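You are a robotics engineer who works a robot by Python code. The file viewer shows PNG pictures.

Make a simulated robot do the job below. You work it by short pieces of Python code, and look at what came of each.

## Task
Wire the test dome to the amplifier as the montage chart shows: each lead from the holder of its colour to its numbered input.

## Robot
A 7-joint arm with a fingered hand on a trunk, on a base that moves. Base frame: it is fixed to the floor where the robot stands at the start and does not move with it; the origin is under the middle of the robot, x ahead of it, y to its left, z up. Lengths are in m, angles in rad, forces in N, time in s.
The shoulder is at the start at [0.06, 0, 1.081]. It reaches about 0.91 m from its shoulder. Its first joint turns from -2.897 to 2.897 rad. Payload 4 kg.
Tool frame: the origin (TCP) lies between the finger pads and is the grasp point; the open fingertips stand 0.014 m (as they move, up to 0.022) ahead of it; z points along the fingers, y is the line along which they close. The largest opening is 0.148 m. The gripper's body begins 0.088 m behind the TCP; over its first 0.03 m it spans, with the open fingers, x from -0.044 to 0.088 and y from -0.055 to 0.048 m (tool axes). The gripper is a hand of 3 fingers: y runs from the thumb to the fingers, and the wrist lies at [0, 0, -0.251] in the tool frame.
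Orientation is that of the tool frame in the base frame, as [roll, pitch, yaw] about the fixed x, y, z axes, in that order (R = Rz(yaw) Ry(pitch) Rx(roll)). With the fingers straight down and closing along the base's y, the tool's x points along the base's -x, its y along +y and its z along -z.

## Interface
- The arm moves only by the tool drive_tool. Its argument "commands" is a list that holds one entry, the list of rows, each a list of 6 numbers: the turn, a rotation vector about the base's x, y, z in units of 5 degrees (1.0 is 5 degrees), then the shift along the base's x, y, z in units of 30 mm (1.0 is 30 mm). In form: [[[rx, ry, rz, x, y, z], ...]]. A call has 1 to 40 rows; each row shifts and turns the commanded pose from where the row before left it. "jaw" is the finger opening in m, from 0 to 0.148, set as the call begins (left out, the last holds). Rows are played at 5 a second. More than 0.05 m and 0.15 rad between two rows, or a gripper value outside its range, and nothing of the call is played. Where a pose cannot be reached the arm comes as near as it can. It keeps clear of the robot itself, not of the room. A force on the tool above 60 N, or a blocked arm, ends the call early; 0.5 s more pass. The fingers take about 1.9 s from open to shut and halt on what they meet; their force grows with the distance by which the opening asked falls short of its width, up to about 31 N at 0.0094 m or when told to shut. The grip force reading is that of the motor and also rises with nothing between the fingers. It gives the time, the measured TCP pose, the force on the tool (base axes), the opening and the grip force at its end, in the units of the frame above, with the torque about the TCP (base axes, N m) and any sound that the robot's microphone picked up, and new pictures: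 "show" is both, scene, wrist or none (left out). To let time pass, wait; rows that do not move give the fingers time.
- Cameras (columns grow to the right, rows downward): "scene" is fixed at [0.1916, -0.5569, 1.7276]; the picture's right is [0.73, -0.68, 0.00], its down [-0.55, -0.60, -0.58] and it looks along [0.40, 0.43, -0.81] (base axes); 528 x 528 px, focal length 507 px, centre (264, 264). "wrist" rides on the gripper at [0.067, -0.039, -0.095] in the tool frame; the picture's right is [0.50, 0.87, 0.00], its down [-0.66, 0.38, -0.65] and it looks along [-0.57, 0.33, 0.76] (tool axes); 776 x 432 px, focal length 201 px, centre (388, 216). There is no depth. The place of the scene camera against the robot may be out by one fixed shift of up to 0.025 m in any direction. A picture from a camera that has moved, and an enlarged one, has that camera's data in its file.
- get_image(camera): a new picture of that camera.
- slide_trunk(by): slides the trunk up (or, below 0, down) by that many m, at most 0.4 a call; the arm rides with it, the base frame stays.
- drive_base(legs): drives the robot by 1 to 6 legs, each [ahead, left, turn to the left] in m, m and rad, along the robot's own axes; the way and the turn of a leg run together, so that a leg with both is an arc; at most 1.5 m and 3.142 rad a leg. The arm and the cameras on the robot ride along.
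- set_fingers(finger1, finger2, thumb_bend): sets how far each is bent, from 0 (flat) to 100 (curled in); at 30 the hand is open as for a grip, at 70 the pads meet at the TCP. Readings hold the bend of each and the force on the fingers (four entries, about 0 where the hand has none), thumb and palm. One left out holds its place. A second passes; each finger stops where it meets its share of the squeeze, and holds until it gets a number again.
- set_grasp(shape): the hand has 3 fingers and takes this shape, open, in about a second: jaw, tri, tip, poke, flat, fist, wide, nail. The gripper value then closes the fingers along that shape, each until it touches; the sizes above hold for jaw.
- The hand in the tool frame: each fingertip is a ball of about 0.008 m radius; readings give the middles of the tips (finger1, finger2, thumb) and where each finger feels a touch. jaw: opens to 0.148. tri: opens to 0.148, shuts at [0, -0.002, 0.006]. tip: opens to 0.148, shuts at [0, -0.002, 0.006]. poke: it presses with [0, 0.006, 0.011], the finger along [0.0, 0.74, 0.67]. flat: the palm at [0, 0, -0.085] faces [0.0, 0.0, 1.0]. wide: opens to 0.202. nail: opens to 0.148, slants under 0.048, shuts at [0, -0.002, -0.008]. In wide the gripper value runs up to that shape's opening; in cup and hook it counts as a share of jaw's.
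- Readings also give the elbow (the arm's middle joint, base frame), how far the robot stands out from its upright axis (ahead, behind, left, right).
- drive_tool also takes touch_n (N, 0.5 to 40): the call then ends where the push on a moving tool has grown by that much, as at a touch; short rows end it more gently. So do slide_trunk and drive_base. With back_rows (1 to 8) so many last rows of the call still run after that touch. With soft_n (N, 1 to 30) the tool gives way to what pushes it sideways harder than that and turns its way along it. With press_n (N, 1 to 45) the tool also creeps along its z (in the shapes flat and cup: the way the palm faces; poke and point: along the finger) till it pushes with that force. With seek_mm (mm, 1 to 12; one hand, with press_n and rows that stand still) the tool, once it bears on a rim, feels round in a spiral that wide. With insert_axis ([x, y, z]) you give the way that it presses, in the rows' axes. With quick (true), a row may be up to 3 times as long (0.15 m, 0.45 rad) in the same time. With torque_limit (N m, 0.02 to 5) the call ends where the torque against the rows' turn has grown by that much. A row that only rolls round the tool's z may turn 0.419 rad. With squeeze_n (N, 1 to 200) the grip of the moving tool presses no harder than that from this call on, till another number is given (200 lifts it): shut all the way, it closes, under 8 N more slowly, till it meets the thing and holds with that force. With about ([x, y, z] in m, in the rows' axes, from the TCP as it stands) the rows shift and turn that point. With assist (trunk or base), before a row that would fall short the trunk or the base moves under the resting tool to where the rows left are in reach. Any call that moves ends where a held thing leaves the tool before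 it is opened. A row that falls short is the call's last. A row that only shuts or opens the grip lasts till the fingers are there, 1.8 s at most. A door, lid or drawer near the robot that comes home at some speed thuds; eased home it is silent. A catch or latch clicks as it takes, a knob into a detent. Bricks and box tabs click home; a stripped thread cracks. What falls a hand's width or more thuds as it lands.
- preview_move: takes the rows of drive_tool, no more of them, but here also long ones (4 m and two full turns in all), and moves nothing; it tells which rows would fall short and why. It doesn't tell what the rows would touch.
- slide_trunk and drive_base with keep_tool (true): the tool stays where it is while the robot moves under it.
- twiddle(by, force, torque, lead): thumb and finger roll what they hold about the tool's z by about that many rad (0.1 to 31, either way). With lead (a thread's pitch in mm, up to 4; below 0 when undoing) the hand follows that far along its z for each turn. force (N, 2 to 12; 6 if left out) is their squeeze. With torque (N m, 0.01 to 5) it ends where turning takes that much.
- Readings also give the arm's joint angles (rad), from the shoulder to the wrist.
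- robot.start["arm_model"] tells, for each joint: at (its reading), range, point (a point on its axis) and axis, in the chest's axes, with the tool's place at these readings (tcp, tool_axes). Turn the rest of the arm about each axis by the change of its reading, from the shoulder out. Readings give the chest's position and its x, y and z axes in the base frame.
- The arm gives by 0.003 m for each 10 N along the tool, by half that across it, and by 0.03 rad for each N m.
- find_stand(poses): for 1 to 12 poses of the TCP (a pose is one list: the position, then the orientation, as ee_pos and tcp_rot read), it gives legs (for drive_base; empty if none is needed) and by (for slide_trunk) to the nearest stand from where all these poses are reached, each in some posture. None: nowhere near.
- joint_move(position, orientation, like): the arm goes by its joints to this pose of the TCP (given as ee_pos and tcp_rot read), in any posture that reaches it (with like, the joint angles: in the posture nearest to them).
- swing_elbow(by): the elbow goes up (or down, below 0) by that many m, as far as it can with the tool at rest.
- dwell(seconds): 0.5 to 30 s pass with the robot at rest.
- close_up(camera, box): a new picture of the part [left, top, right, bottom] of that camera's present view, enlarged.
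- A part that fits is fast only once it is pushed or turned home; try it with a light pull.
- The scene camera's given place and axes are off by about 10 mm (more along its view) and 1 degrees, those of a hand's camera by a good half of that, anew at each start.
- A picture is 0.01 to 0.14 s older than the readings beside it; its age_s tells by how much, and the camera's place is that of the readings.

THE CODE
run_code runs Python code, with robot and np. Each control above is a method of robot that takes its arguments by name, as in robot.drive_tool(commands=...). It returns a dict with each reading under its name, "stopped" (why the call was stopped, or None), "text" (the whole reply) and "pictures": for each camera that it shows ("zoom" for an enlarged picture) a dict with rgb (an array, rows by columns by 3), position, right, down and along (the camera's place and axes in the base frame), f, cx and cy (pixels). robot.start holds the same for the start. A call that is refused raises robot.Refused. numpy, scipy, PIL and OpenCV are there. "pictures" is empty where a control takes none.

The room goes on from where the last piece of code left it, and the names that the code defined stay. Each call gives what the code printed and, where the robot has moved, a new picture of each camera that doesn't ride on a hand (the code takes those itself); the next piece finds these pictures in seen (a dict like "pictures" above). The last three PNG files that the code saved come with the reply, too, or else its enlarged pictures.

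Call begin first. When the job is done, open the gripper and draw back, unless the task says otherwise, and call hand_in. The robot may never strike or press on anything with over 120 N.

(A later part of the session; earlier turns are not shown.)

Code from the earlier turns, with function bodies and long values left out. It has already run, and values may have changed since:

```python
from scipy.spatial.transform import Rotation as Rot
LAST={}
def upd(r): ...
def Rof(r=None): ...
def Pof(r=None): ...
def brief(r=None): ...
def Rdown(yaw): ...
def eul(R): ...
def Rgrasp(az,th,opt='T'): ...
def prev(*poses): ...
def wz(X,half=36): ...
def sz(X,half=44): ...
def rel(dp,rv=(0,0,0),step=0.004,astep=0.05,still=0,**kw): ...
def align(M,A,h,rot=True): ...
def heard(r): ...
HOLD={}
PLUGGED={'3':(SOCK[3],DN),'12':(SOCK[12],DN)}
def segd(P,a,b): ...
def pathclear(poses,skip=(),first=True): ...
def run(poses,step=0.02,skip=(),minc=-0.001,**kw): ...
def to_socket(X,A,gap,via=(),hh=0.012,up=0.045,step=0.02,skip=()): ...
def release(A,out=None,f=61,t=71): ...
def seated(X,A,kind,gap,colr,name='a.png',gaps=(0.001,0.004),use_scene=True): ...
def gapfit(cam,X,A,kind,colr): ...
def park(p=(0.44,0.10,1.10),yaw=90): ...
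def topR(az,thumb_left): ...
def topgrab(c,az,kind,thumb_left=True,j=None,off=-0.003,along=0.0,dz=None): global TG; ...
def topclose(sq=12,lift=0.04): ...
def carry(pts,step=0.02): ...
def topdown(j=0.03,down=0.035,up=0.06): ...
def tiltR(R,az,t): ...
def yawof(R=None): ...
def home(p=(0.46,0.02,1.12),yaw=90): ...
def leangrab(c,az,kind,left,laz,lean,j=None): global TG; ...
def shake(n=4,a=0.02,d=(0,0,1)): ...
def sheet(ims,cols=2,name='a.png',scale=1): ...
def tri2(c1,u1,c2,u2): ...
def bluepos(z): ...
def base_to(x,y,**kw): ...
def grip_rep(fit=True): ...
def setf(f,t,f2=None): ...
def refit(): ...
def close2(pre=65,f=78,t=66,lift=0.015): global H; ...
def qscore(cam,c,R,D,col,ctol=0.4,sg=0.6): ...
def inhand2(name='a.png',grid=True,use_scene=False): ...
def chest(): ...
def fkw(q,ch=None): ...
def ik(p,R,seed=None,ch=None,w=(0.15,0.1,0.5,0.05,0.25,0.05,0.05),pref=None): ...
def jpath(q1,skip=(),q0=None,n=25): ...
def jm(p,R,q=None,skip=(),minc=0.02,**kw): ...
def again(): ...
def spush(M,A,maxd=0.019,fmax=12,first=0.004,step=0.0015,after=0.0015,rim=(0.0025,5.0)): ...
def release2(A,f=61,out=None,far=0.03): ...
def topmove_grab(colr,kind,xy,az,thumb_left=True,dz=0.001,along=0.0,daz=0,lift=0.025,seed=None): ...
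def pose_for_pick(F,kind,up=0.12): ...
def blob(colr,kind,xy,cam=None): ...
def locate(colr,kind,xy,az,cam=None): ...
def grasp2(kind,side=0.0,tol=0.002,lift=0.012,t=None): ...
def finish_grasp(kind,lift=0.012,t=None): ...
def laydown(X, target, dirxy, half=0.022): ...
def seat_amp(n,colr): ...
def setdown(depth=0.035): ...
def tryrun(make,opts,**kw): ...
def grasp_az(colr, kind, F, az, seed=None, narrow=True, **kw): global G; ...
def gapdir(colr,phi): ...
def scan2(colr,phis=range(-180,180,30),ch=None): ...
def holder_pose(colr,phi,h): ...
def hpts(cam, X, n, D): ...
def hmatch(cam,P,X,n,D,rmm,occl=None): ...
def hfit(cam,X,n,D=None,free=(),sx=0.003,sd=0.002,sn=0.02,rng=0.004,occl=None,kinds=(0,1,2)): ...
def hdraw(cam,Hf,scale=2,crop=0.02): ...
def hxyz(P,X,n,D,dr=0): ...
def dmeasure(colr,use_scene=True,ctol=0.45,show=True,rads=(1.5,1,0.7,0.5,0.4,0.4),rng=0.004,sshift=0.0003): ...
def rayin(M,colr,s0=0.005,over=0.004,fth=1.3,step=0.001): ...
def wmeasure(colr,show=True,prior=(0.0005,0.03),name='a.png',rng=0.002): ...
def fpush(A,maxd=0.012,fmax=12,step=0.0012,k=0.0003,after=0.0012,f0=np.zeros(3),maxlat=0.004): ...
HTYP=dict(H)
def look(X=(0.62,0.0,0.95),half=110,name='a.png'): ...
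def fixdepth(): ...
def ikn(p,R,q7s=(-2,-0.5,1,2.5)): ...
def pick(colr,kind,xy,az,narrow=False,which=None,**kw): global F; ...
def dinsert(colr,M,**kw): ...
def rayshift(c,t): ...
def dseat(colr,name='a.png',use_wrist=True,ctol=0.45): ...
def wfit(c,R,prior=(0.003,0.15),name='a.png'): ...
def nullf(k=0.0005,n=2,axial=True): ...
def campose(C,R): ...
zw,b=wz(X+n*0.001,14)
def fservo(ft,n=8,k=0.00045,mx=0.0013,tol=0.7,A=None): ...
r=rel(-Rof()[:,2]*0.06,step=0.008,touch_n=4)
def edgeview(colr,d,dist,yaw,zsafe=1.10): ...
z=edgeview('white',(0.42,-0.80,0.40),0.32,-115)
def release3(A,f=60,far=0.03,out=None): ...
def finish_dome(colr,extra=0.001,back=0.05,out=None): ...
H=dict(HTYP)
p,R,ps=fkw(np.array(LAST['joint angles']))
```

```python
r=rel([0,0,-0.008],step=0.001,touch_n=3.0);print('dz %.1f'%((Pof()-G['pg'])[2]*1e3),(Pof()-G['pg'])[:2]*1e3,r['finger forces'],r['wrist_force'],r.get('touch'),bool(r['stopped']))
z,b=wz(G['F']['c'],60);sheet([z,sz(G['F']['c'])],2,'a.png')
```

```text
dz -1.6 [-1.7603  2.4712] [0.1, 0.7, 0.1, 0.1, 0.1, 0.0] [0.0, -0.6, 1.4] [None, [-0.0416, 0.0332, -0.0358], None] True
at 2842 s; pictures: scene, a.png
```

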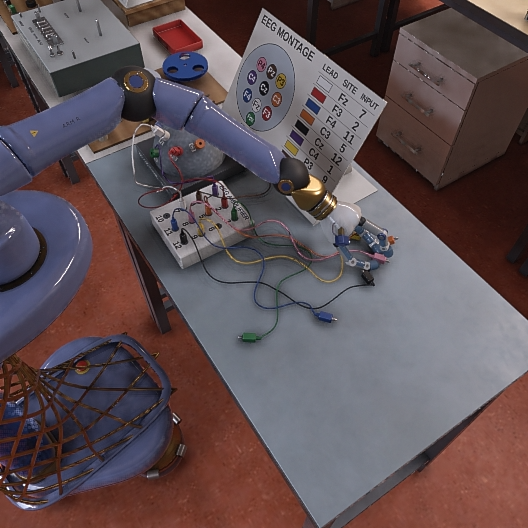

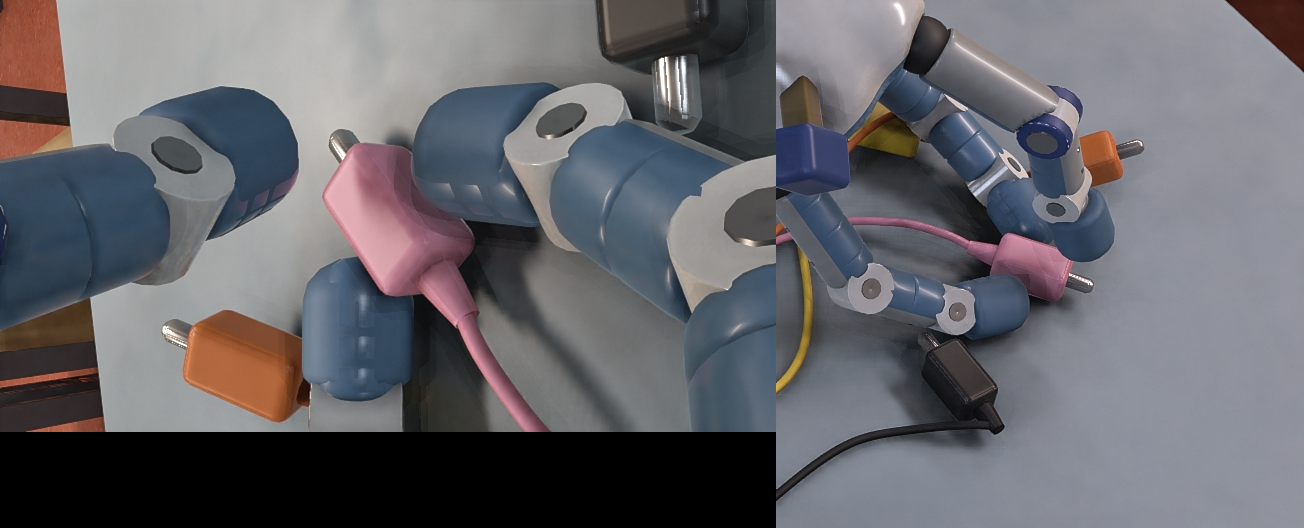

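```python
r=rel([0,0,-0.002],step=0.001,touch_n=2.5);print('dz %.1f'%((Pof()-G['pg'])[2]*1e3),r['finger forces'],r['wrist_force'],r.get('touch'))
finish_grasp('thick');brief()
```

```text
dz -2.7 [0.0, 1.8, 0.1, 0.0, 0.0, 0.1] [-0.4, -0.7, 3.3] [None, [-0.0415, 0.0312, -0.036], None]
w 0.0118 gf 20.2 bend [68.0, 68.0, 68.0] ff [16.3, 16.6, 0.0, 0.1, 11.5, 0.1] F [0.3, 0.4, 0.9] 
  tips [[0.0127, 0.0044, 0.005], [-0.0111, 0.0029, 0.0038], [0.0002, -0.0059, 0.0014]] 
  touch [[0.007, 0.0034, 0.0051], [-0.007, 0.0026, 0.0047], [-0.0004, -0.0012, 0.0054]]
w 0.0118 gf 20.0 bend [68.0, 68.0, 68.0] ff [16.2, 16.6, 0.0, 0.1, 11.3, 0.0] F [0.1, -0.2, 0.0] 
  tips [[0.0127, 0.0044, 0.005], [-0.0111, 0.0029, 0.0038], [0.0002, -0.0059, 0.0014]] 
  touch [[0.0068, 0.0042, 0.0036], [-0.0071, 0.0034, 0.0034], [-0.0005, -0.001, 0.0043]]
inhand [0.4569 0.8841 7.9315] [-0.0103 -0.5029  0.8643] fw 6.4 dn 4.8 ang 30.2 support 97 rms 0.06
  t=2847 bend [68.0, 69.0, 67.0] ff [9.7, 9.7, 4.5] w 0.0027 contacts (along, below centre) mm [(-3.1, -1.0), (-2.3, -1.3), (1.9, -5.1)]
t=2847 pos [0.79, -0.2582, 0.881] rot [-2.182, 0.002, -2.727] F [0.0, -0.6, -0.9] M [0.0, 0.01, 0.03] q [-0.079, 1.44, -1.049, 1.312, -2.056, -0.152, 0.22] stopped: None
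at 2847 s; pictures: scene, b.png
```

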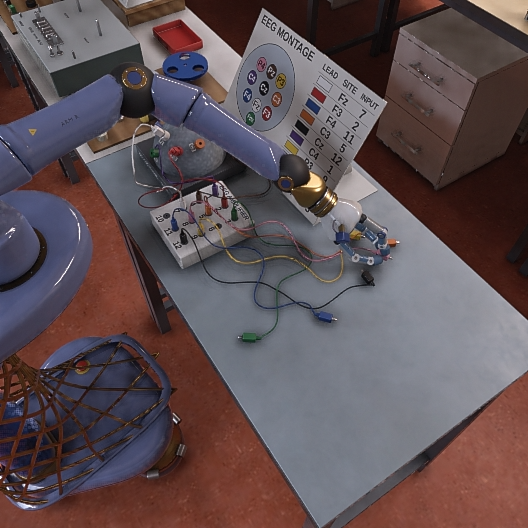

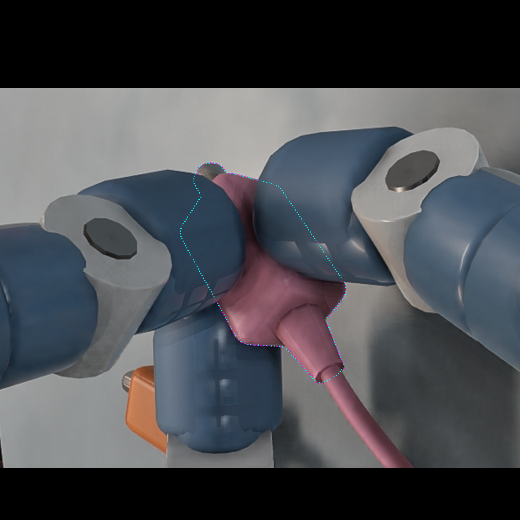

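```python
r=upd(robot.set_fingers(thumb_bend=65));grip_rep(False)
run([((0.775,-0.235,0.95),Rof()),((0.72,-0.20,1.02),Rof())],step=0.012);brief()
p=np.array([0.67,-0.14,1.09]);R=Rgrasp(-75,25);qs=ikn(p,R);print(np.round(qs,2))
for q in qs: jpath(q)
```

```text
t=2848 bend [69.0, 69.0, 63.0] ff [9.7, 9.7, 0.0] w 0.0067 contacts (along, below centre) mm [(-2.9, -3.3), (-3.0, -3.3), None]
every row is in reach
path [('table', 15, 0), ('chart', 43, 0), ('p_3', 94, 0), ('amp', 104, 0)]
t=2852 pos [0.7208, -0.1998, 1.0197] rot [-2.182, 0.002, -2.727] F [0.0, 0.4, -0.4] M [0.0, 0.01, -0.02] q [-0.304, 0.97, -1.077, 1.789, -2.115, -0.08, -0.026] stopped: None
[[ 0.37  0.51 -0.06  1.48 -0.52  1.03 -0.76]]
jpath [('chart', 116), ('table', 140), ('amp', 170), ('p_3', 172)] z 1.02..1.09 mid [ 0.73 -0.24  1.07] lowest elbow/wrist 1.16
at 2852 s; pictures: scene
```

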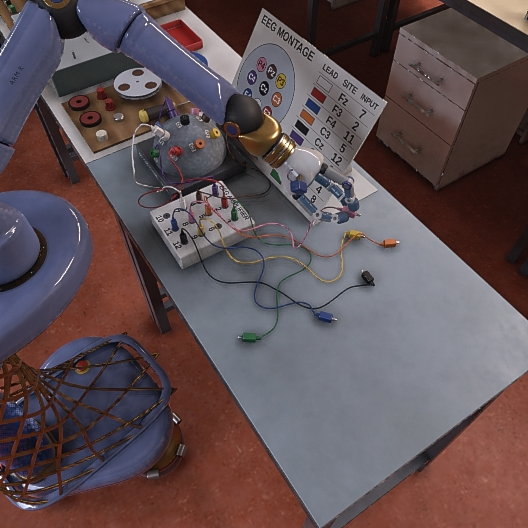

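```python
r=upd(robot.swing_elbow(by=0.15));brief();print(r['elbow'],r['text'].split('\n')[-1]);grip_rep(False)
```

```text
t=2852 pos [0.7209, -0.1996, 1.0199] rot [-2.179, 0.002, -2.727] F [-0.3, -0.6, 0.1] M [0.0, 0.02, 0.0] q [-0.293, 0.955, -1.056, 1.789, -2.3, -0.066, 0.145] stopped: None
[0.4891, 0.2379, 1.3112] chest axes: [[0.9999, 0.0149, -0.0001], [-0.0149, 0.9999, -0.0001], [0.0001, 0.0001, 1.0]]
  t=2852 bend [69.0, 69.0, 63.0] ff [9.7, 9.8, 0.1] w 0.0066 contacts (along, below centre) mm [(-3.1, -3.2), (-2.1, -2.5), None]
at 2852 s; pictures: scene
```

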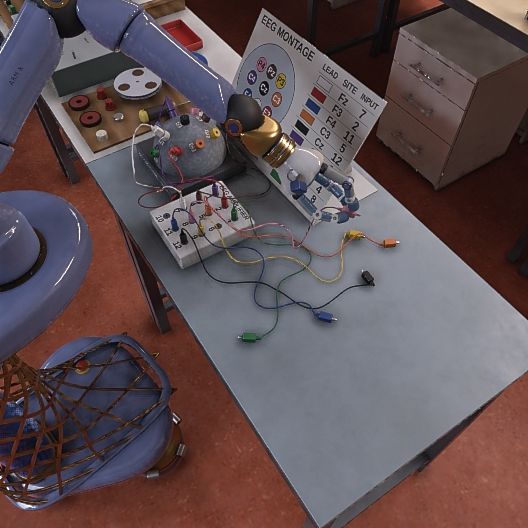

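```python
p=np.array([0.65,-0.11,1.09]);R=Rgrasp(-72,22);qs=ikn(p,R);print(np.round(qs,2))
jm(p,R,q=qs[0]);grip_rep(False)
H['c']=np.array([0,-0.002,0.008]);H['R']=HTYP['R'].copy()
inhand2(name='b.png',grid=True,use_scene=True);fixdepth()
look()
```

```text
[[ 0.36  0.43 -0.05  1.6  -0.48  1.   -0.81]]
q [ 0.36  0.43 -0.05  1.6  -0.48  1.   -0.81]
jpath [('chart', 116), ('table', 139), ('amp', 169), ('p_3', 171)] z 1.02..1.09 mid [ 0.72 -0.23  1.08] lowest elbow/wrist 1.16
Traceback (most recent call last):
  File "code288", line 2, in <module>
    jm(p,R,q=qs[0]);grip_rep(False)
    ~~^^^^^^^^^^^^^
  File "code162", line 15, in jm
    r=upd(robot.joint_move(position=[float(x) for x in p],orientation=eul(R),like=[float(x) for x in q]));brief()
          ~~~~~~~~~~~~~~~~^^^^^^^^^^^^^^^^^^^^^^^^^^^^^^^^^^^^^^^^^^^^^^^^^^^^^^^^^^^^^^^^^^^^^^^^^^^^^^
Refused: it found no way there; nothing moved
at 2852 s; pictures: scene
```

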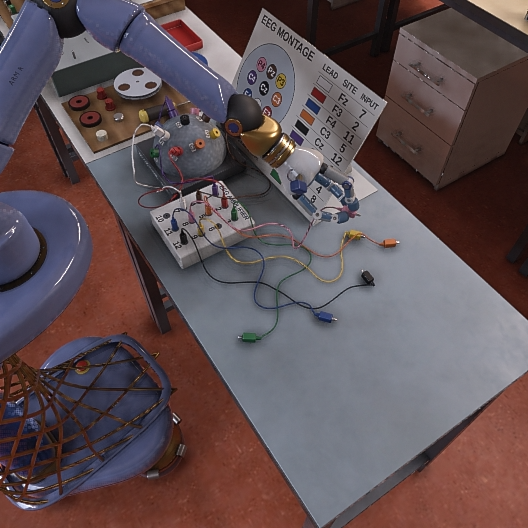

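```python
q0=np.array(LAST['joint angles']);P0,R0,_=fkw(q0)
for dq in (0.25,0.5):
    q=q0.copy();q[5]+=dq;P,Rr,_=fkw(q);print(dq,np.round(P,3),'az %.0f'%np.degrees(np.arctan2(Rr[1,2],Rr[0,2])),'tilt %.0f'%np.degrees(np.arccos(-Rr[2,2])))
```

```text
0.25 [ 0.74  -0.224  1.074] az -46 tilt 112
0.5 [ 0.754 -0.233  1.135] az -42 tilt 125
at 2852 s; pictures: none, as the robot has not moved
```

```python
print(robot.start['arm_model'])
import types
used={}
for k,v in list(globals().items()):
    if isinstance(v,types.FunctionType):
        def names(co):
            s=set(co.co_names)
            for c_ in co.co_consts:
                if isinstance(c_,types.CodeType): s|=names(c_)
            return s
        for nm in names(v.__code__):
            if nm in globals() and not callable(globals()[nm]) and not isinstance(globals()[nm],types.ModuleType): used.setdefault(nm,[]).append(k)
print({k:v[:4] for k,v in used.items()})
```

```text
{'at': [0.09006, -0.33842, -0.84456, 1.88286, -0.25168, 1.49103, -2.45603], 'range': [[-2.86234, 2.86234], [-1.46608, 2.05949], [-2.56563, 2.56563], [0.03491, 2.56563], [-2.86234, 2.86234], [-2.00713, 2.00713], [-3.00197, 3.00197]], 'point': [[0.0601, 0.0, -0.1617], [0.0601, 0.0, 0.0002], [0.0267, 0.003, 0.0954], [-0.0309, -0.0192, 0.3258], [0.0292, -0.107, 0.3527], [0.168, -0.2767, 0.3352], [0.168, -0.2767, 0.2652]], 'axis': [[-0.0001, 0.0, -1.0], [0.09, 0.9959, 0.0], [-0.3306, 0.0299, 0.9433], [0.7622, 0.5979, 0.2482], [0.6312, -0.7715, -0.0798], [0.774, 0.6332, 0.0], [-0.0001, 0.0, -1.0]], 'slides': [False, False, False, False, False, False, False], 'tcp': [0.168, -0.2766, 0.0845], 'tool_axes': [[-1.0, -0.0001, 0.0001], [-0.0001, 1.0, 0.0], [-0.0001, 0.0, -1.0]]}
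{'CX': ['W'], 'PT': ['fk'], 'Q0': ['fk'], 'T0': ['fk'], 'R0': ['fk'], 'AX': ['fk'], 'LAST': ['upd', 'Rof', 'Pof', 'brief'], 'robot': ['state', 'goto', 'zoom_at', 'view'], 'VIEWS': ['view', 'res', 'res2'], 'obs': ['res', 'res2'], 'NV': ['res2'], 'CAMT': ['pose_est'], 'CT': ['pose_est'], 'c_': ['_ring', 'clear', 'hmatch'], '_an': ['_ring', 'drawhold'], '_sp': ['parts'], 'roll': ['sil'], 'S': ['zz', 'rs'], 'pts': ['rs'], 'SX': ['SC'], 'DIM': ['tcp_for', 'fit_table', 'tip_t', 'measure'], 'ZT': ['tcp_for', 'fit_table', 'tmap', 'grasp_pose'], 'UT': ['tcp_for', 'Rins', 'grasp_pose', 'inhand'], 'DV': ['dview'], 'ann': ['rd'], 'COLS': ['rd'], 'HOLD': ['drawhold', 'clear', 'gapdir', 'scan2'], 'MAPS': ['tmap'], 'PINCH': ['grasp_pose'], 'LW': ['locate', 'hover', 'inhand', 'check'], 'JO': ['hover', 'putback', 'again', 'pick'], 'G': ['hover', 'descend', 'close', 'descend2'], 'H': ['close', 'inhand', 'to_socket', 'lineup'], 'TG': ['topgrab', 'carry', 'leangrab'], 'JM': ['descend2'], 'DC': ['clear'], 'HS': ['clear'], 'PLUGGED': ['clear', 'seat_amp', 'finish_dome'], 'AU': ['clear'], 'CHh': ['clear'], 'CHu': ['clear'], 'AV': ['clear'], 'CHv': ['clear'], 'AC': ['clear'], 'CH0': ['clear'], 'DN': ['topR', 'tiltR', 'seat_amp', 'gapdir'], 'QR': ['ik'], 'SCOL': ['blob'], 'M': ['seat_amp'], 'SOCK': ['seat_amp'], 'F': ['pick'], 'HD': ['hfit', 'dmeasure', 'wmeasure', 'dseat'], 'colr': ['wfit'], 'p0': ['fservo']}
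at 2852 s; pictures: none, as the robot has not moved
```

```python
R0=np.array(robot.start['arm_model']['tool_axes']).T
q0=np.array(LAST['joint angles']);Pm,Rm,_=fkw(q0);print(Pm-Pof(),np.degrees(np.linalg.norm(Rot.from_matrix(Rm@Rof().T).as_rotvec())))
p=np.array([0.65,-0.11,1.09]);R=Rgrasp(-72,22);qs=ikn(p,R);print(np.round(qs,2))
for q in qs: jpath(q)
```

```text
[-0.0004 -0.0016 -0.0004] 0.09585561544824406
[[ 0.44  0.36 -0.03  1.68 -0.35  0.86 -2.15]]
jpath [('chart', 96), ('table', 147), ('p_3', 154), ('amp', 168)] z 1.02..1.09 mid [ 0.7  -0.23  1.06] lowest elbow/wrist 1.16
at 2852 s; pictures: none, as the robot has not moved
```

```python
jm(p,R,q=qs[0]);grip_rep(False)
H['c']=np.array([0,-0.002,0.008]);H['R']=HTYP['R'].copy()
inhand2(name='b.png',grid=True,use_scene=True);fixdepth()
look()
```

```text
q [ 0.44  0.36 -0.03  1.68 -0.35  0.86 -2.15]
jpath [('chart', 96), ('table', 147), ('p_3', 154), ('amp', 168)] z 1.02..1.09 mid [ 0.7  -0.23  1.06] lowest elbow/wrist 1.16
Traceback (most recent call last):
  File "code292", line 1, in <module>
    jm(p,R,q=qs[0]);grip_rep(False)
    ~~^^^^^^^^^^^^^
  File "code162", line 15, in jm
    r=upd(robot.joint_move(position=[float(x) for x in p],orientation=eul(R),like=[float(x) for x in q]));brief()
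          ~~~~~~~~~~~~~~~~^^^^^^^^^^^^^^^^^^^^^^^^^^^^^^^^^^^^^^^^^^^^^^^^^^^^^^^^^^^^^^^^^^^^^^^^^^^^^^
Refused: it found no way there; nothing moved
at 2852 s; pictures: scene
```

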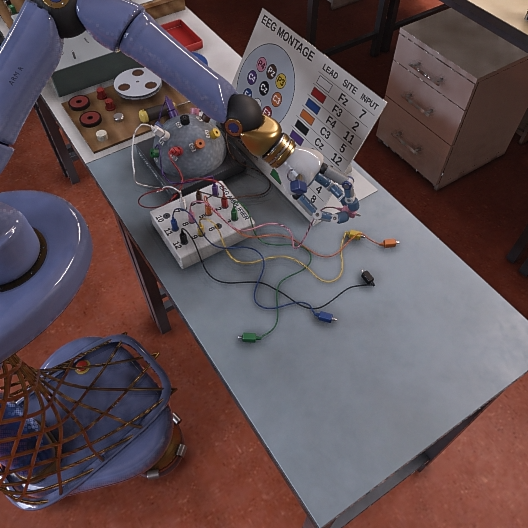

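```python
q0=np.array(LAST['joint angles']);qa=q0.copy();qa[5]=0.30;qb=qs[0]
Q=[q0+(qa-q0)*t for t in (0.5,1)]+[qa+(qb-qa)*t for t in np.linspace(0.2,1,5)]
poses=[fkw(q)[:2] for q in Q]
for P,Rr in poses: print(np.round(P,3),'tilt %.0f'%np.degrees(np.arccos(-Rr[2,2])),'lead %.2f'%np.linalg.norm(P-[0.552,0.062,0.935]))
run(poses[:2],step=0.012);brief()
```

```text
[ 0.736 -0.219  1.059] tilt 65 lead 0.36
[ 0.747 -0.23   1.102] tilt 76 lead 0.39
[ 0.72  -0.252  1.095] tilt 74 lead 0.39
[ 0.683 -0.26   1.087] tilt 68 lead 0.38
[ 0.652 -0.24   1.075] tilt 56 lead 0.35
[ 0.639 -0.189  1.071] tilt 39 lead 0.30
[ 0.65 -0.11  1.09] tilt 22 lead 0.25
every row is in reach
path [('chart', 100, 0), ('table', 151, 0), ('p_3', 154, 0), ('amp', 169, 0)]
t=2855 pos [0.7461, -0.2327, 1.1018] rot [-1.816, 0.023, -2.676] F [-0.4, 0.0, 0.1] M [0.01, 0.0, 0.0] q [-0.316, 0.997, -1.11, 1.791, -2.407, 0.271, 0.293] stopped: None
at 2855 s; pictures: scene
```

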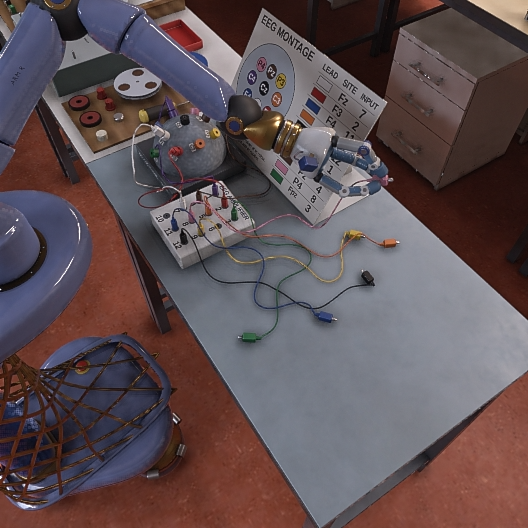

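```python
for ps_ in poses[2:]:
    run([ps_],step=0.015);print(LAST['joint angles'])
r=upd(robot.swing_elbow(by=0.1));brief();grip_rep(False)
H['c']=np.array([0,-0.002,0.008]);H['R']=HTYP['R'].copy()
inhand2(name='b.png',grid=True,use_scene=True);fixdepth()
look()
```

```text
every row is in reach
path [('chart', 123, 0), ('p_3', 175, 0), ('p_2', 182, 0), ('p_5', 189, 0)]
[-0.337, 1.096, -1.222, 1.775, -2.253, 0.124, 0.293]
every row is in reach
path [('chart', 147, 0), ('p_3', 180, 0), ('p_2', 189, 0), ('p_5', 195, 0)]
[-0.368, 1.279, -1.443, 1.728, -2.166, -0.237, 0.382]
every row is in reach
path [('chart', 170, 0), ('p_3', 200, 0), ('table', 202, 0), ('p_2', 209, 0)]
[-0.38, 1.225, -1.492, 1.735, -2.234, -0.503, 0.387]
every row is in reach
path [('chart', 181, 0), ('table', 198, 0), ('p_3', 201, 0), ('amp', 212, 0)]
[-0.393, 1.072, -1.494, 1.698, -2.32, -0.796, 0.311]
every row is in reach
path [('p_3', 171, 0), ('chart', 184, 0), ('amp', 191, 0), ('p_2', 193, 0)]
[-0.426, 0.834, -1.424, 1.681, -2.358, -1.005, 0.162]
t=2862 pos [0.6516, -0.1127, 1.0894] rot [-2.753, 0.002, -2.825] F [-0.4, -0.2, 0.0] M [0.01, -0.02, 0.0] q [-0.255, 0.548, -1.004, 1.679, -2.843, -0.84, 0.503] stopped: None
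  t=2862 bend [69.0, 69.0, 63.0] ff [9.2, 9.3, 0.0] w 0.0068 contacts (along, below centre) mm [(-3.0, -2.3), (-2.7, -3.0), None]
inhand [ 0.2592 -1.2776  7.3911] [ 0.0098 -0.5998  0.8001] fw 6.7 dn 3.4 ang 36.9 support 223 rms 0.10
  t=2862 bend [69.0, 69.0, 63.0] ff [9.2, 9.3, 0.0] w 0.0068 contacts (along, below centre) mm [(-3.4, -0.5), (-3.3, -1.4), None]
depth fix 2.3 (xm -1.0) -> [-0.95   -0.5941  9.2462]
at 2862 s; pictures: scene, b.png, a.png
```

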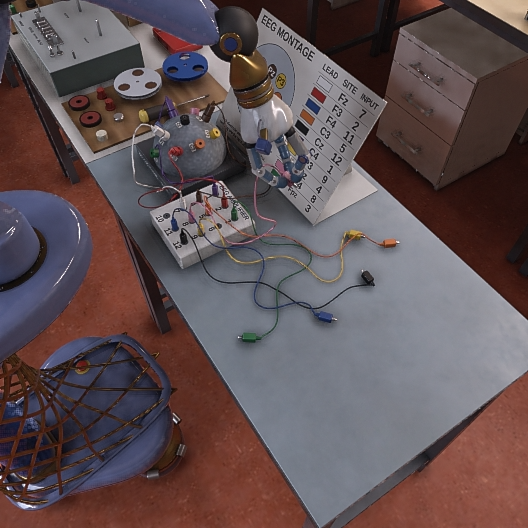

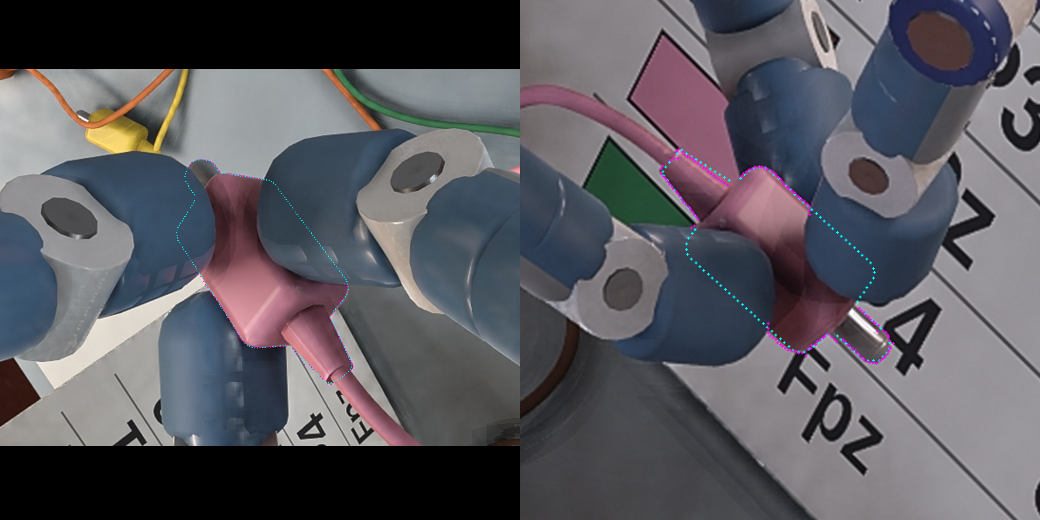

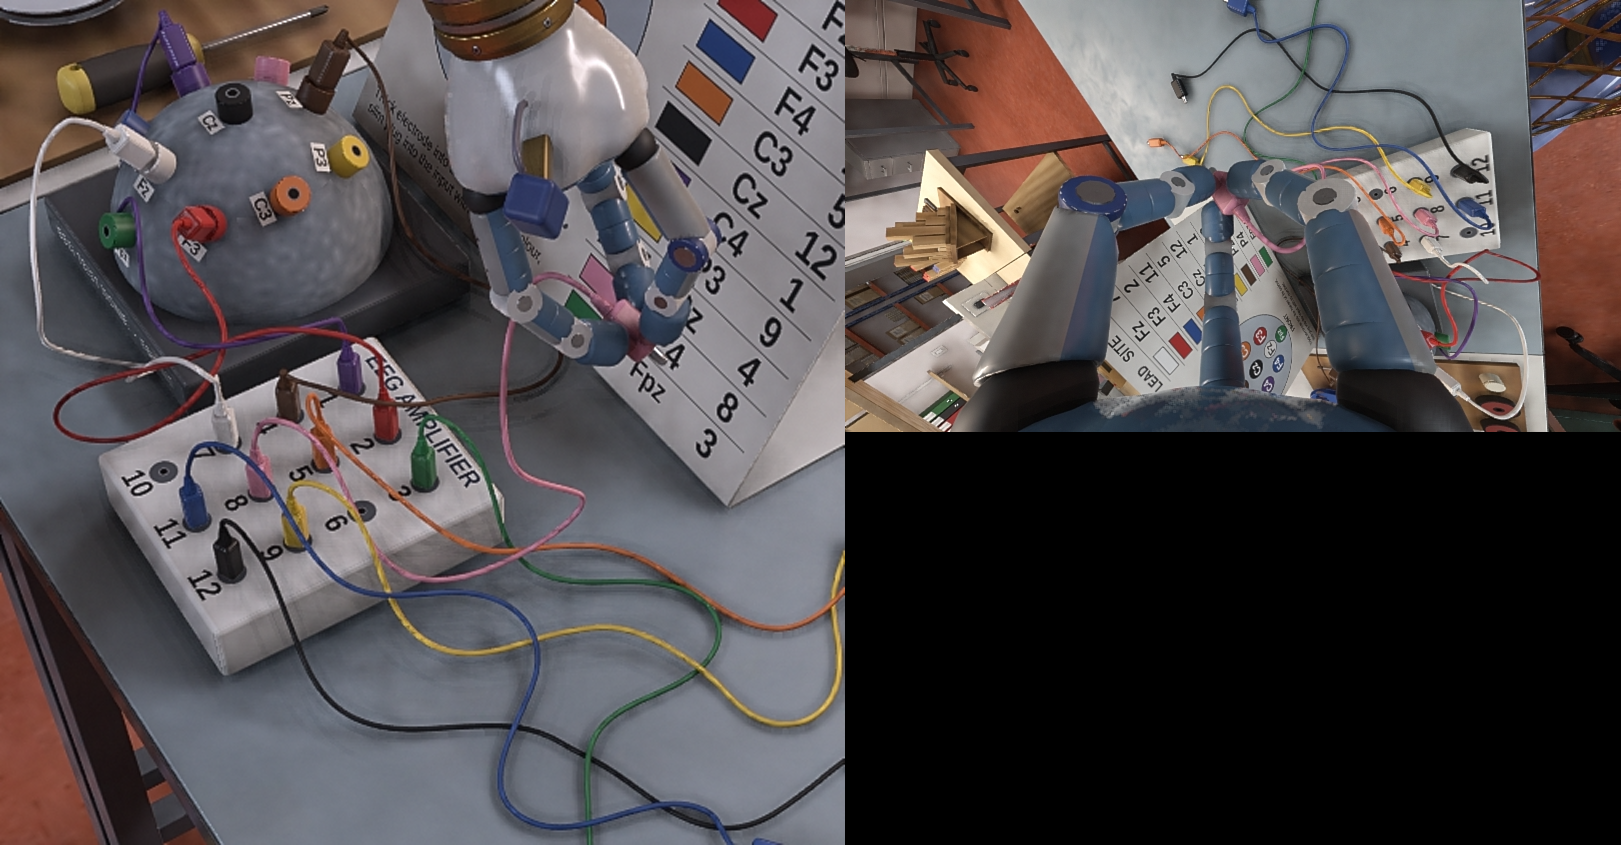

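```python
H['c']=(H['c']+fixdepth())/2
colr='pink';X,n=HOLD[colr];A=-n;PHI=-8
p1,Ri=holder_pose(colr,PHI,0.045);p3,_=holder_pose(colr,PHI,-0.012);print(p1,eul(Ri))
way=[((0.60,0.02,1.20),Rgrasp(-95,10)),((0.64,0.15,1.20),Rgrasp(-120,5)),((0.73,0.26,1.15),Ri),(p1+[0.01,0.01,0.04],Ri),(p1,Ri),(p3,Ri)]
print(prev(*way))
q=np.array(LAST['joint angles'])
for P,Rr in way:
    q,e1,e2=ik(P,Rr,seed=q,pref=q,w=(0.1,)*7);print(np.round(q,2),round(e1,4),round(e2,3),'elbow',np.round(fkw(q)[2][3],2))
```

```text
depth fix 2.3 (xm -1.0) -> [-0.95   -0.5941  9.2462]
[0.7897 0.3176 1.0115] [-3.004859223022934, 0.11063936778215666, 2.078644179504332]
every row is in reach
fingertips at the last pose, as now bent (base frame): [[0.751, 0.306, 0.964], [0.761, 0.283, 0.967], [0.741, 0.287, 0.969]]
[-0.76  0.61 -1.61  1.58 -2.66 -1.47  0.83] 0.0 0.0 elbow [0.37 0.29 1.41]
[-0.89  0.75 -1.64  1.45 -2.47 -1.69  1.45] 0.0 0.0 elbow [0.38 0.34 1.38]
[-0.78  1.02 -1.52  1.04 -2.26 -1.81  2.31] 0.0 0.0 elbow [0.44 0.36 1.31]
[-0.56  1.25 -1.36  0.55 -2.08 -1.8   2.63] 0.0 0.0 elbow [0.5  0.33 1.23]
[-0.68  1.27 -1.37  0.83 -2.1  -1.68  2.51] 0.0 0.0 elbow [0.48 0.36 1.23]
[-0.82  1.28 -1.38  1.18 -2.09 -1.53  2.35] 0.0 0.0 elbow [0.45 0.4  1.23]
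at 2862 s; pictures: scene
```

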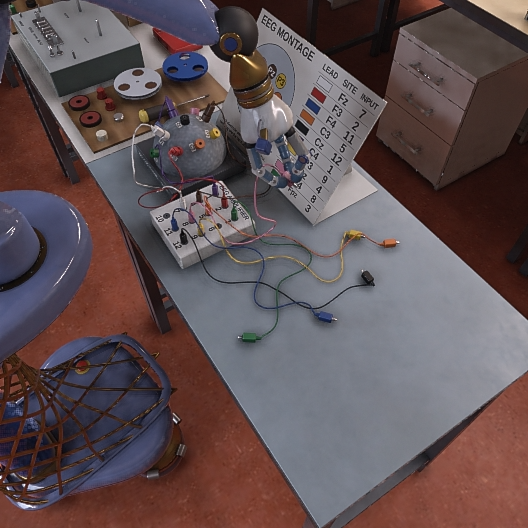

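```python
run(way[:3],step=0.012);brief();grip_rep(False);print(LAST['elbow'])
look((0.66,0.15,1.0))
```

```text
every row is in reach
path [('p_brown', 135, 2), ('h_black', 151, 2), ('p_purple', 153, 2), ('h_brown', 164, 2)]
t=2872 pos [0.7292, 0.2605, 1.1494] rot [-3.002, 0.109, 2.079] F [-0.9, -0.8, -0.8] M [0.0, -0.03, 0.02] q [-0.775, 1.075, -1.604, 1.033, -2.175, -1.855, 2.279] stopped: None
  t=2872 bend [69.0, 69.0, 63.0] ff [9.2, 9.3, 0.0] w 0.0068 contacts (along, below centre) mm [(-4.0, -1.7), (-3.9, -2.2), None]
[0.4443, 0.3643, 1.2974]
at 2873 s; pictures: scene, a.png
```

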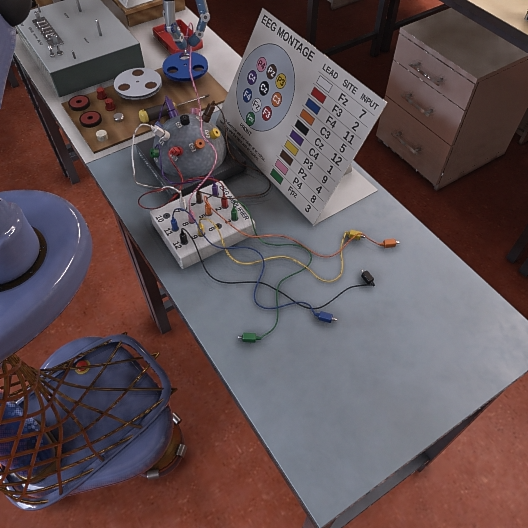

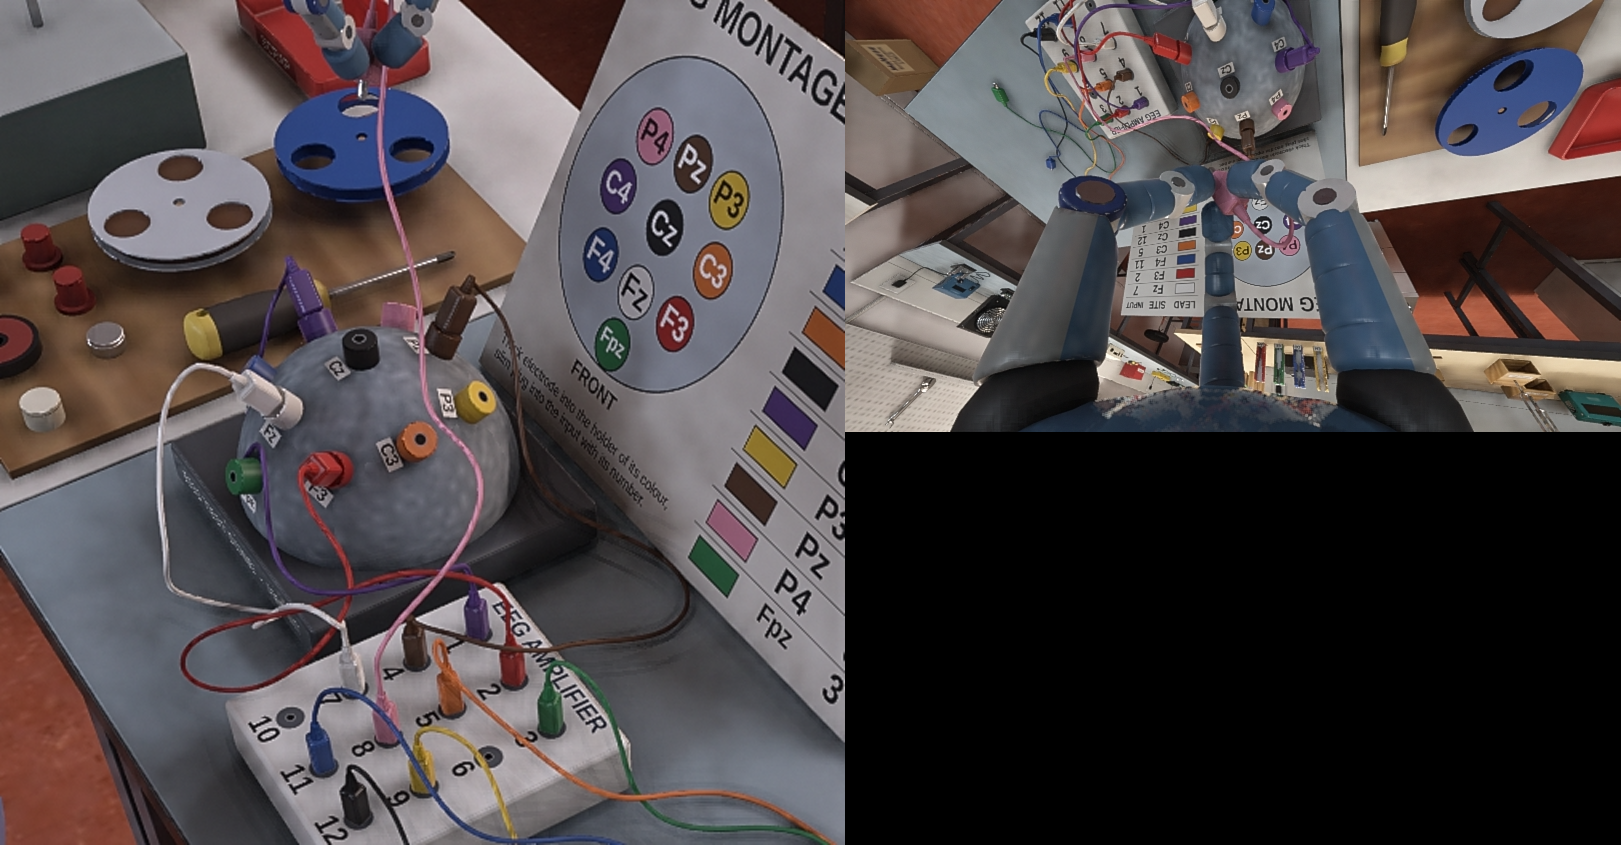

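```python
run([((0.715,0.32,1.11),Ri),((0.755,0.36,1.05),Ri)],step=0.008,skip=(colr,));brief();grip_rep(False)
look((0.69,0.22,1.0),70)
```

```text
every row is in reach
path [('p_purple', 64, 1), ('h_purple', 97, 1), ('p_brown', 109, 1), ('dome', 112, 1)]
t=2878 pos [0.7542, 0.3613, 1.0479] rot [-3.002, 0.109, 2.079] F [1.0, -0.6, -0.2] M [-0.03, 0.01, 0.03] q [-0.826, 1.246, -1.497, 0.918, -2.044, -1.763, 2.525] stopped: None
  t=2878 bend [69.0, 69.0, 63.0] ff [9.4, 9.2, 0.0] w 0.0068 contacts (along, below centre) mm [(-3.7, -1.4), (-4.9, -2.0), None]
at 2878 s; pictures: scene, a.png
```

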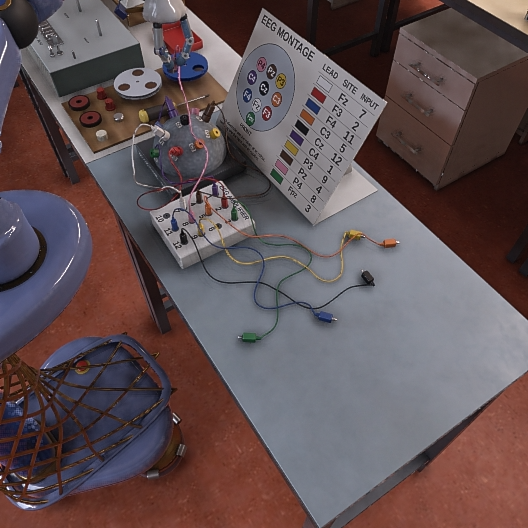

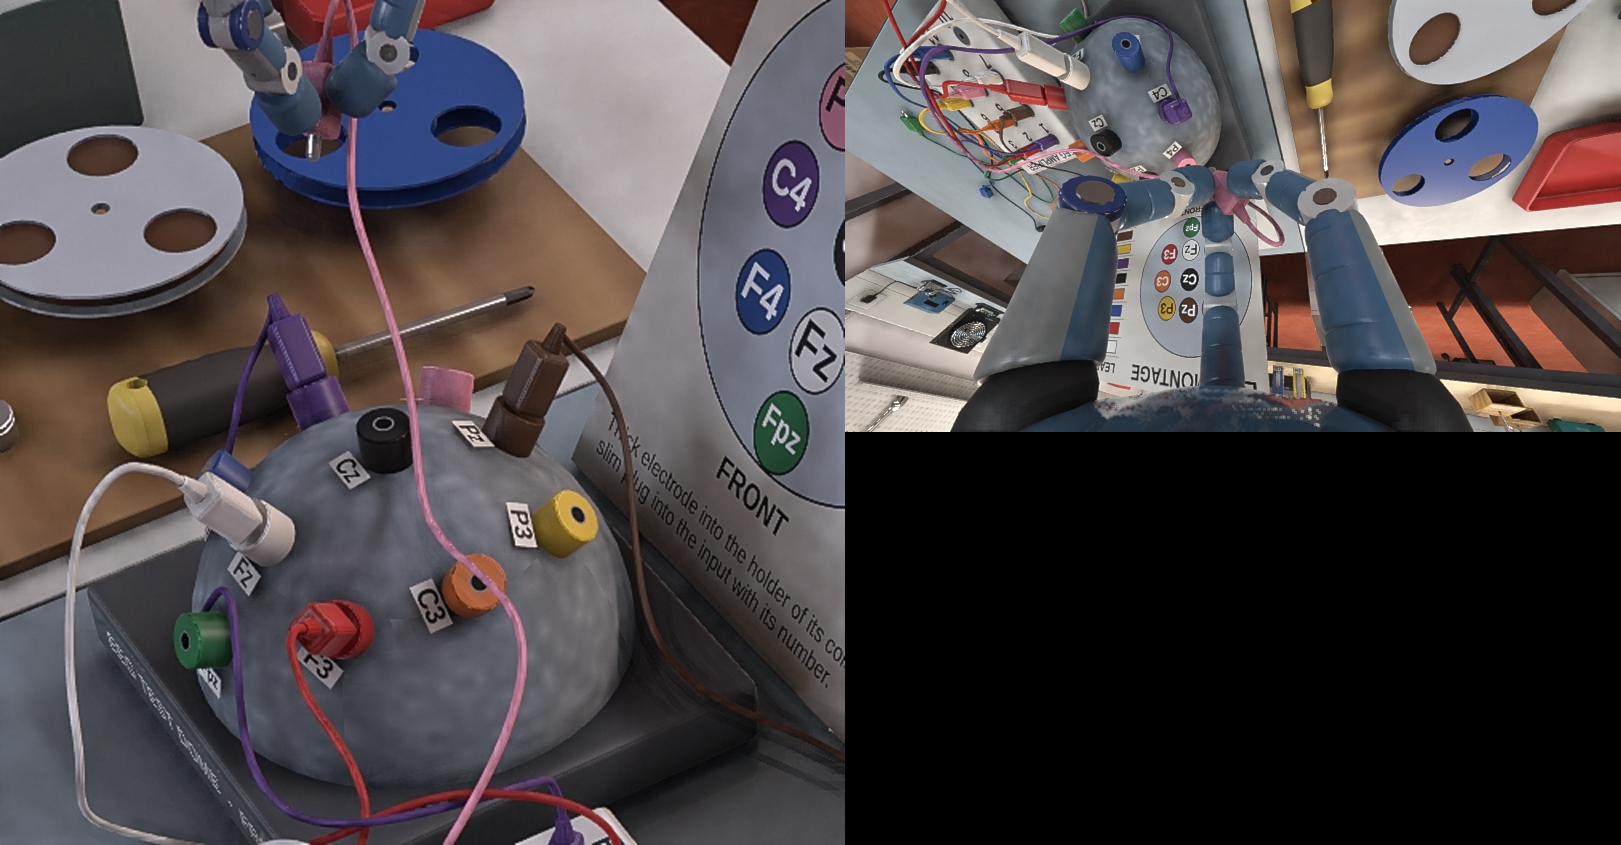

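```python
p2,Ri=holder_pose(colr,PHI,0.025)
run([(p1,Ri),(p2,Ri)],step=0.006,skip=(colr,));brief();grip_rep(False)
z,b=wz(X+n*0.01,90);sheet([sz(np.array([0.71,0.24,0.98]),55),z],2,'a.png',1.3)
```

```text
every row is in reach
path [('p_brown', 55, 1), ('p_purple', 56, 1), ('dome', 57, 1), ('h_brown', 64, 1)]
t=2882 pos [0.7752, 0.3103, 0.9967] rot [-3.006, 0.116, 2.079] F [-0.1, -0.5, 0.5] M [-0.01, 0.02, 0.01] q [-0.763, 1.314, -1.466, 0.991, -2.019, -1.651, 2.423] stopped: None
  t=2882 bend [69.0, 69.0, 63.0] ff [9.4, 9.3, 0.0] w 0.0068 contacts (along, below centre) mm [(-3.8, -2.1), (-4.0, -2.2), None]
at 2882 s; pictures: scene, a.png
```

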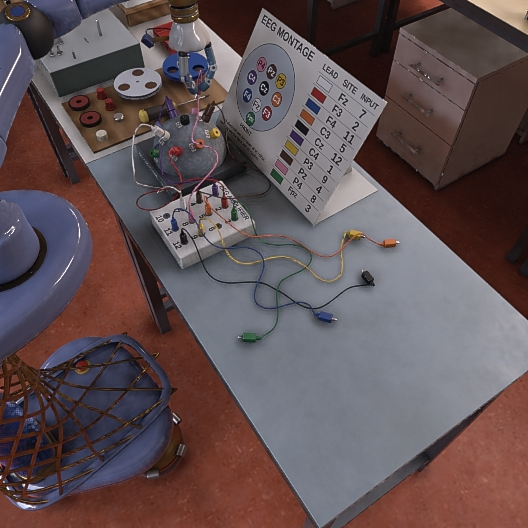

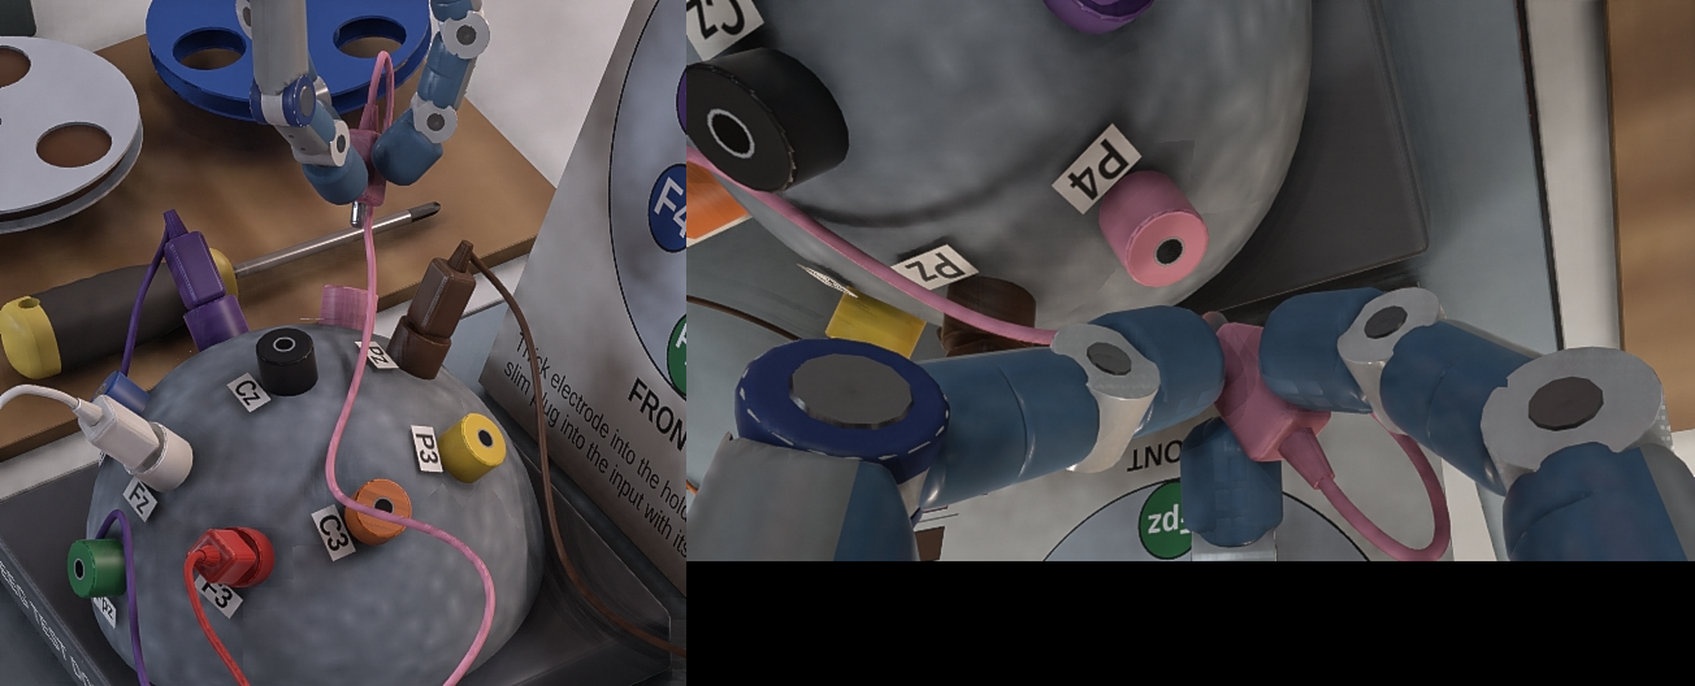

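```python
p2,Ri=holder_pose(colr,PHI,0.014);run([(p2,Ri)],step=0.006,skip=(colr,))
M=dmeasure(colr,rads=(2.5,1.5,1,0.7,0.5,0.4),rng=0.005)
```

```text
every row is in reach
path [('dome', 46, 0), ('p_brown', 48, 0), ('p_purple', 49, 0), ('h_brown', 55, 0)]
holder shift [ 0.2  0.9 -0.5] sup 84 
 h 13.1 lat [ 2.247  -2.9347 -0.1777] tilt 1.1 inhand [-0.3717 -0.9396  8.7071] [-0.0049 -0.584   0.8118] n [115, 119] rms 0.13
at 2883 s; pictures: scene, a.png
```

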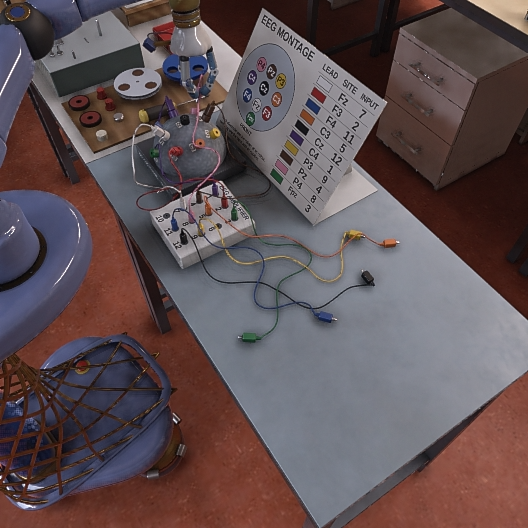

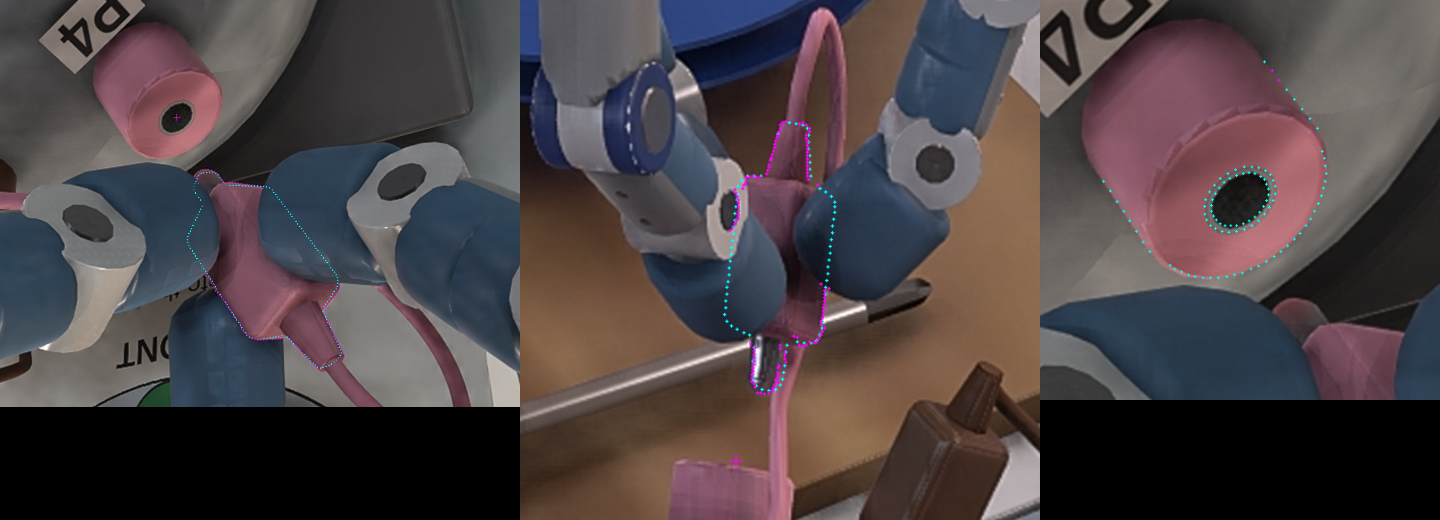

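```python
H.update(c=M['c'],R=M['R']);align(M,A,0.004);M=dmeasure(colr);H.update(c=M['c'],R=M['R'])
z,b=wz(X+n*0.01,80);sheet([sz(X+n*0.005,32),z],2,'b.png',1.3)
```

```text
holder shift [ 0.9  1.  -0.3] sup 50 
 h 4.6 lat [ 0.6069  0.0454 -0.5242] tilt 0.3 inhand [-0.6781 -1.0818  9.3658] [-0.0072 -0.5863  0.8101] n [110, 115] rms 0.12
at 2884 s; pictures: scene, a.png, b.png
```

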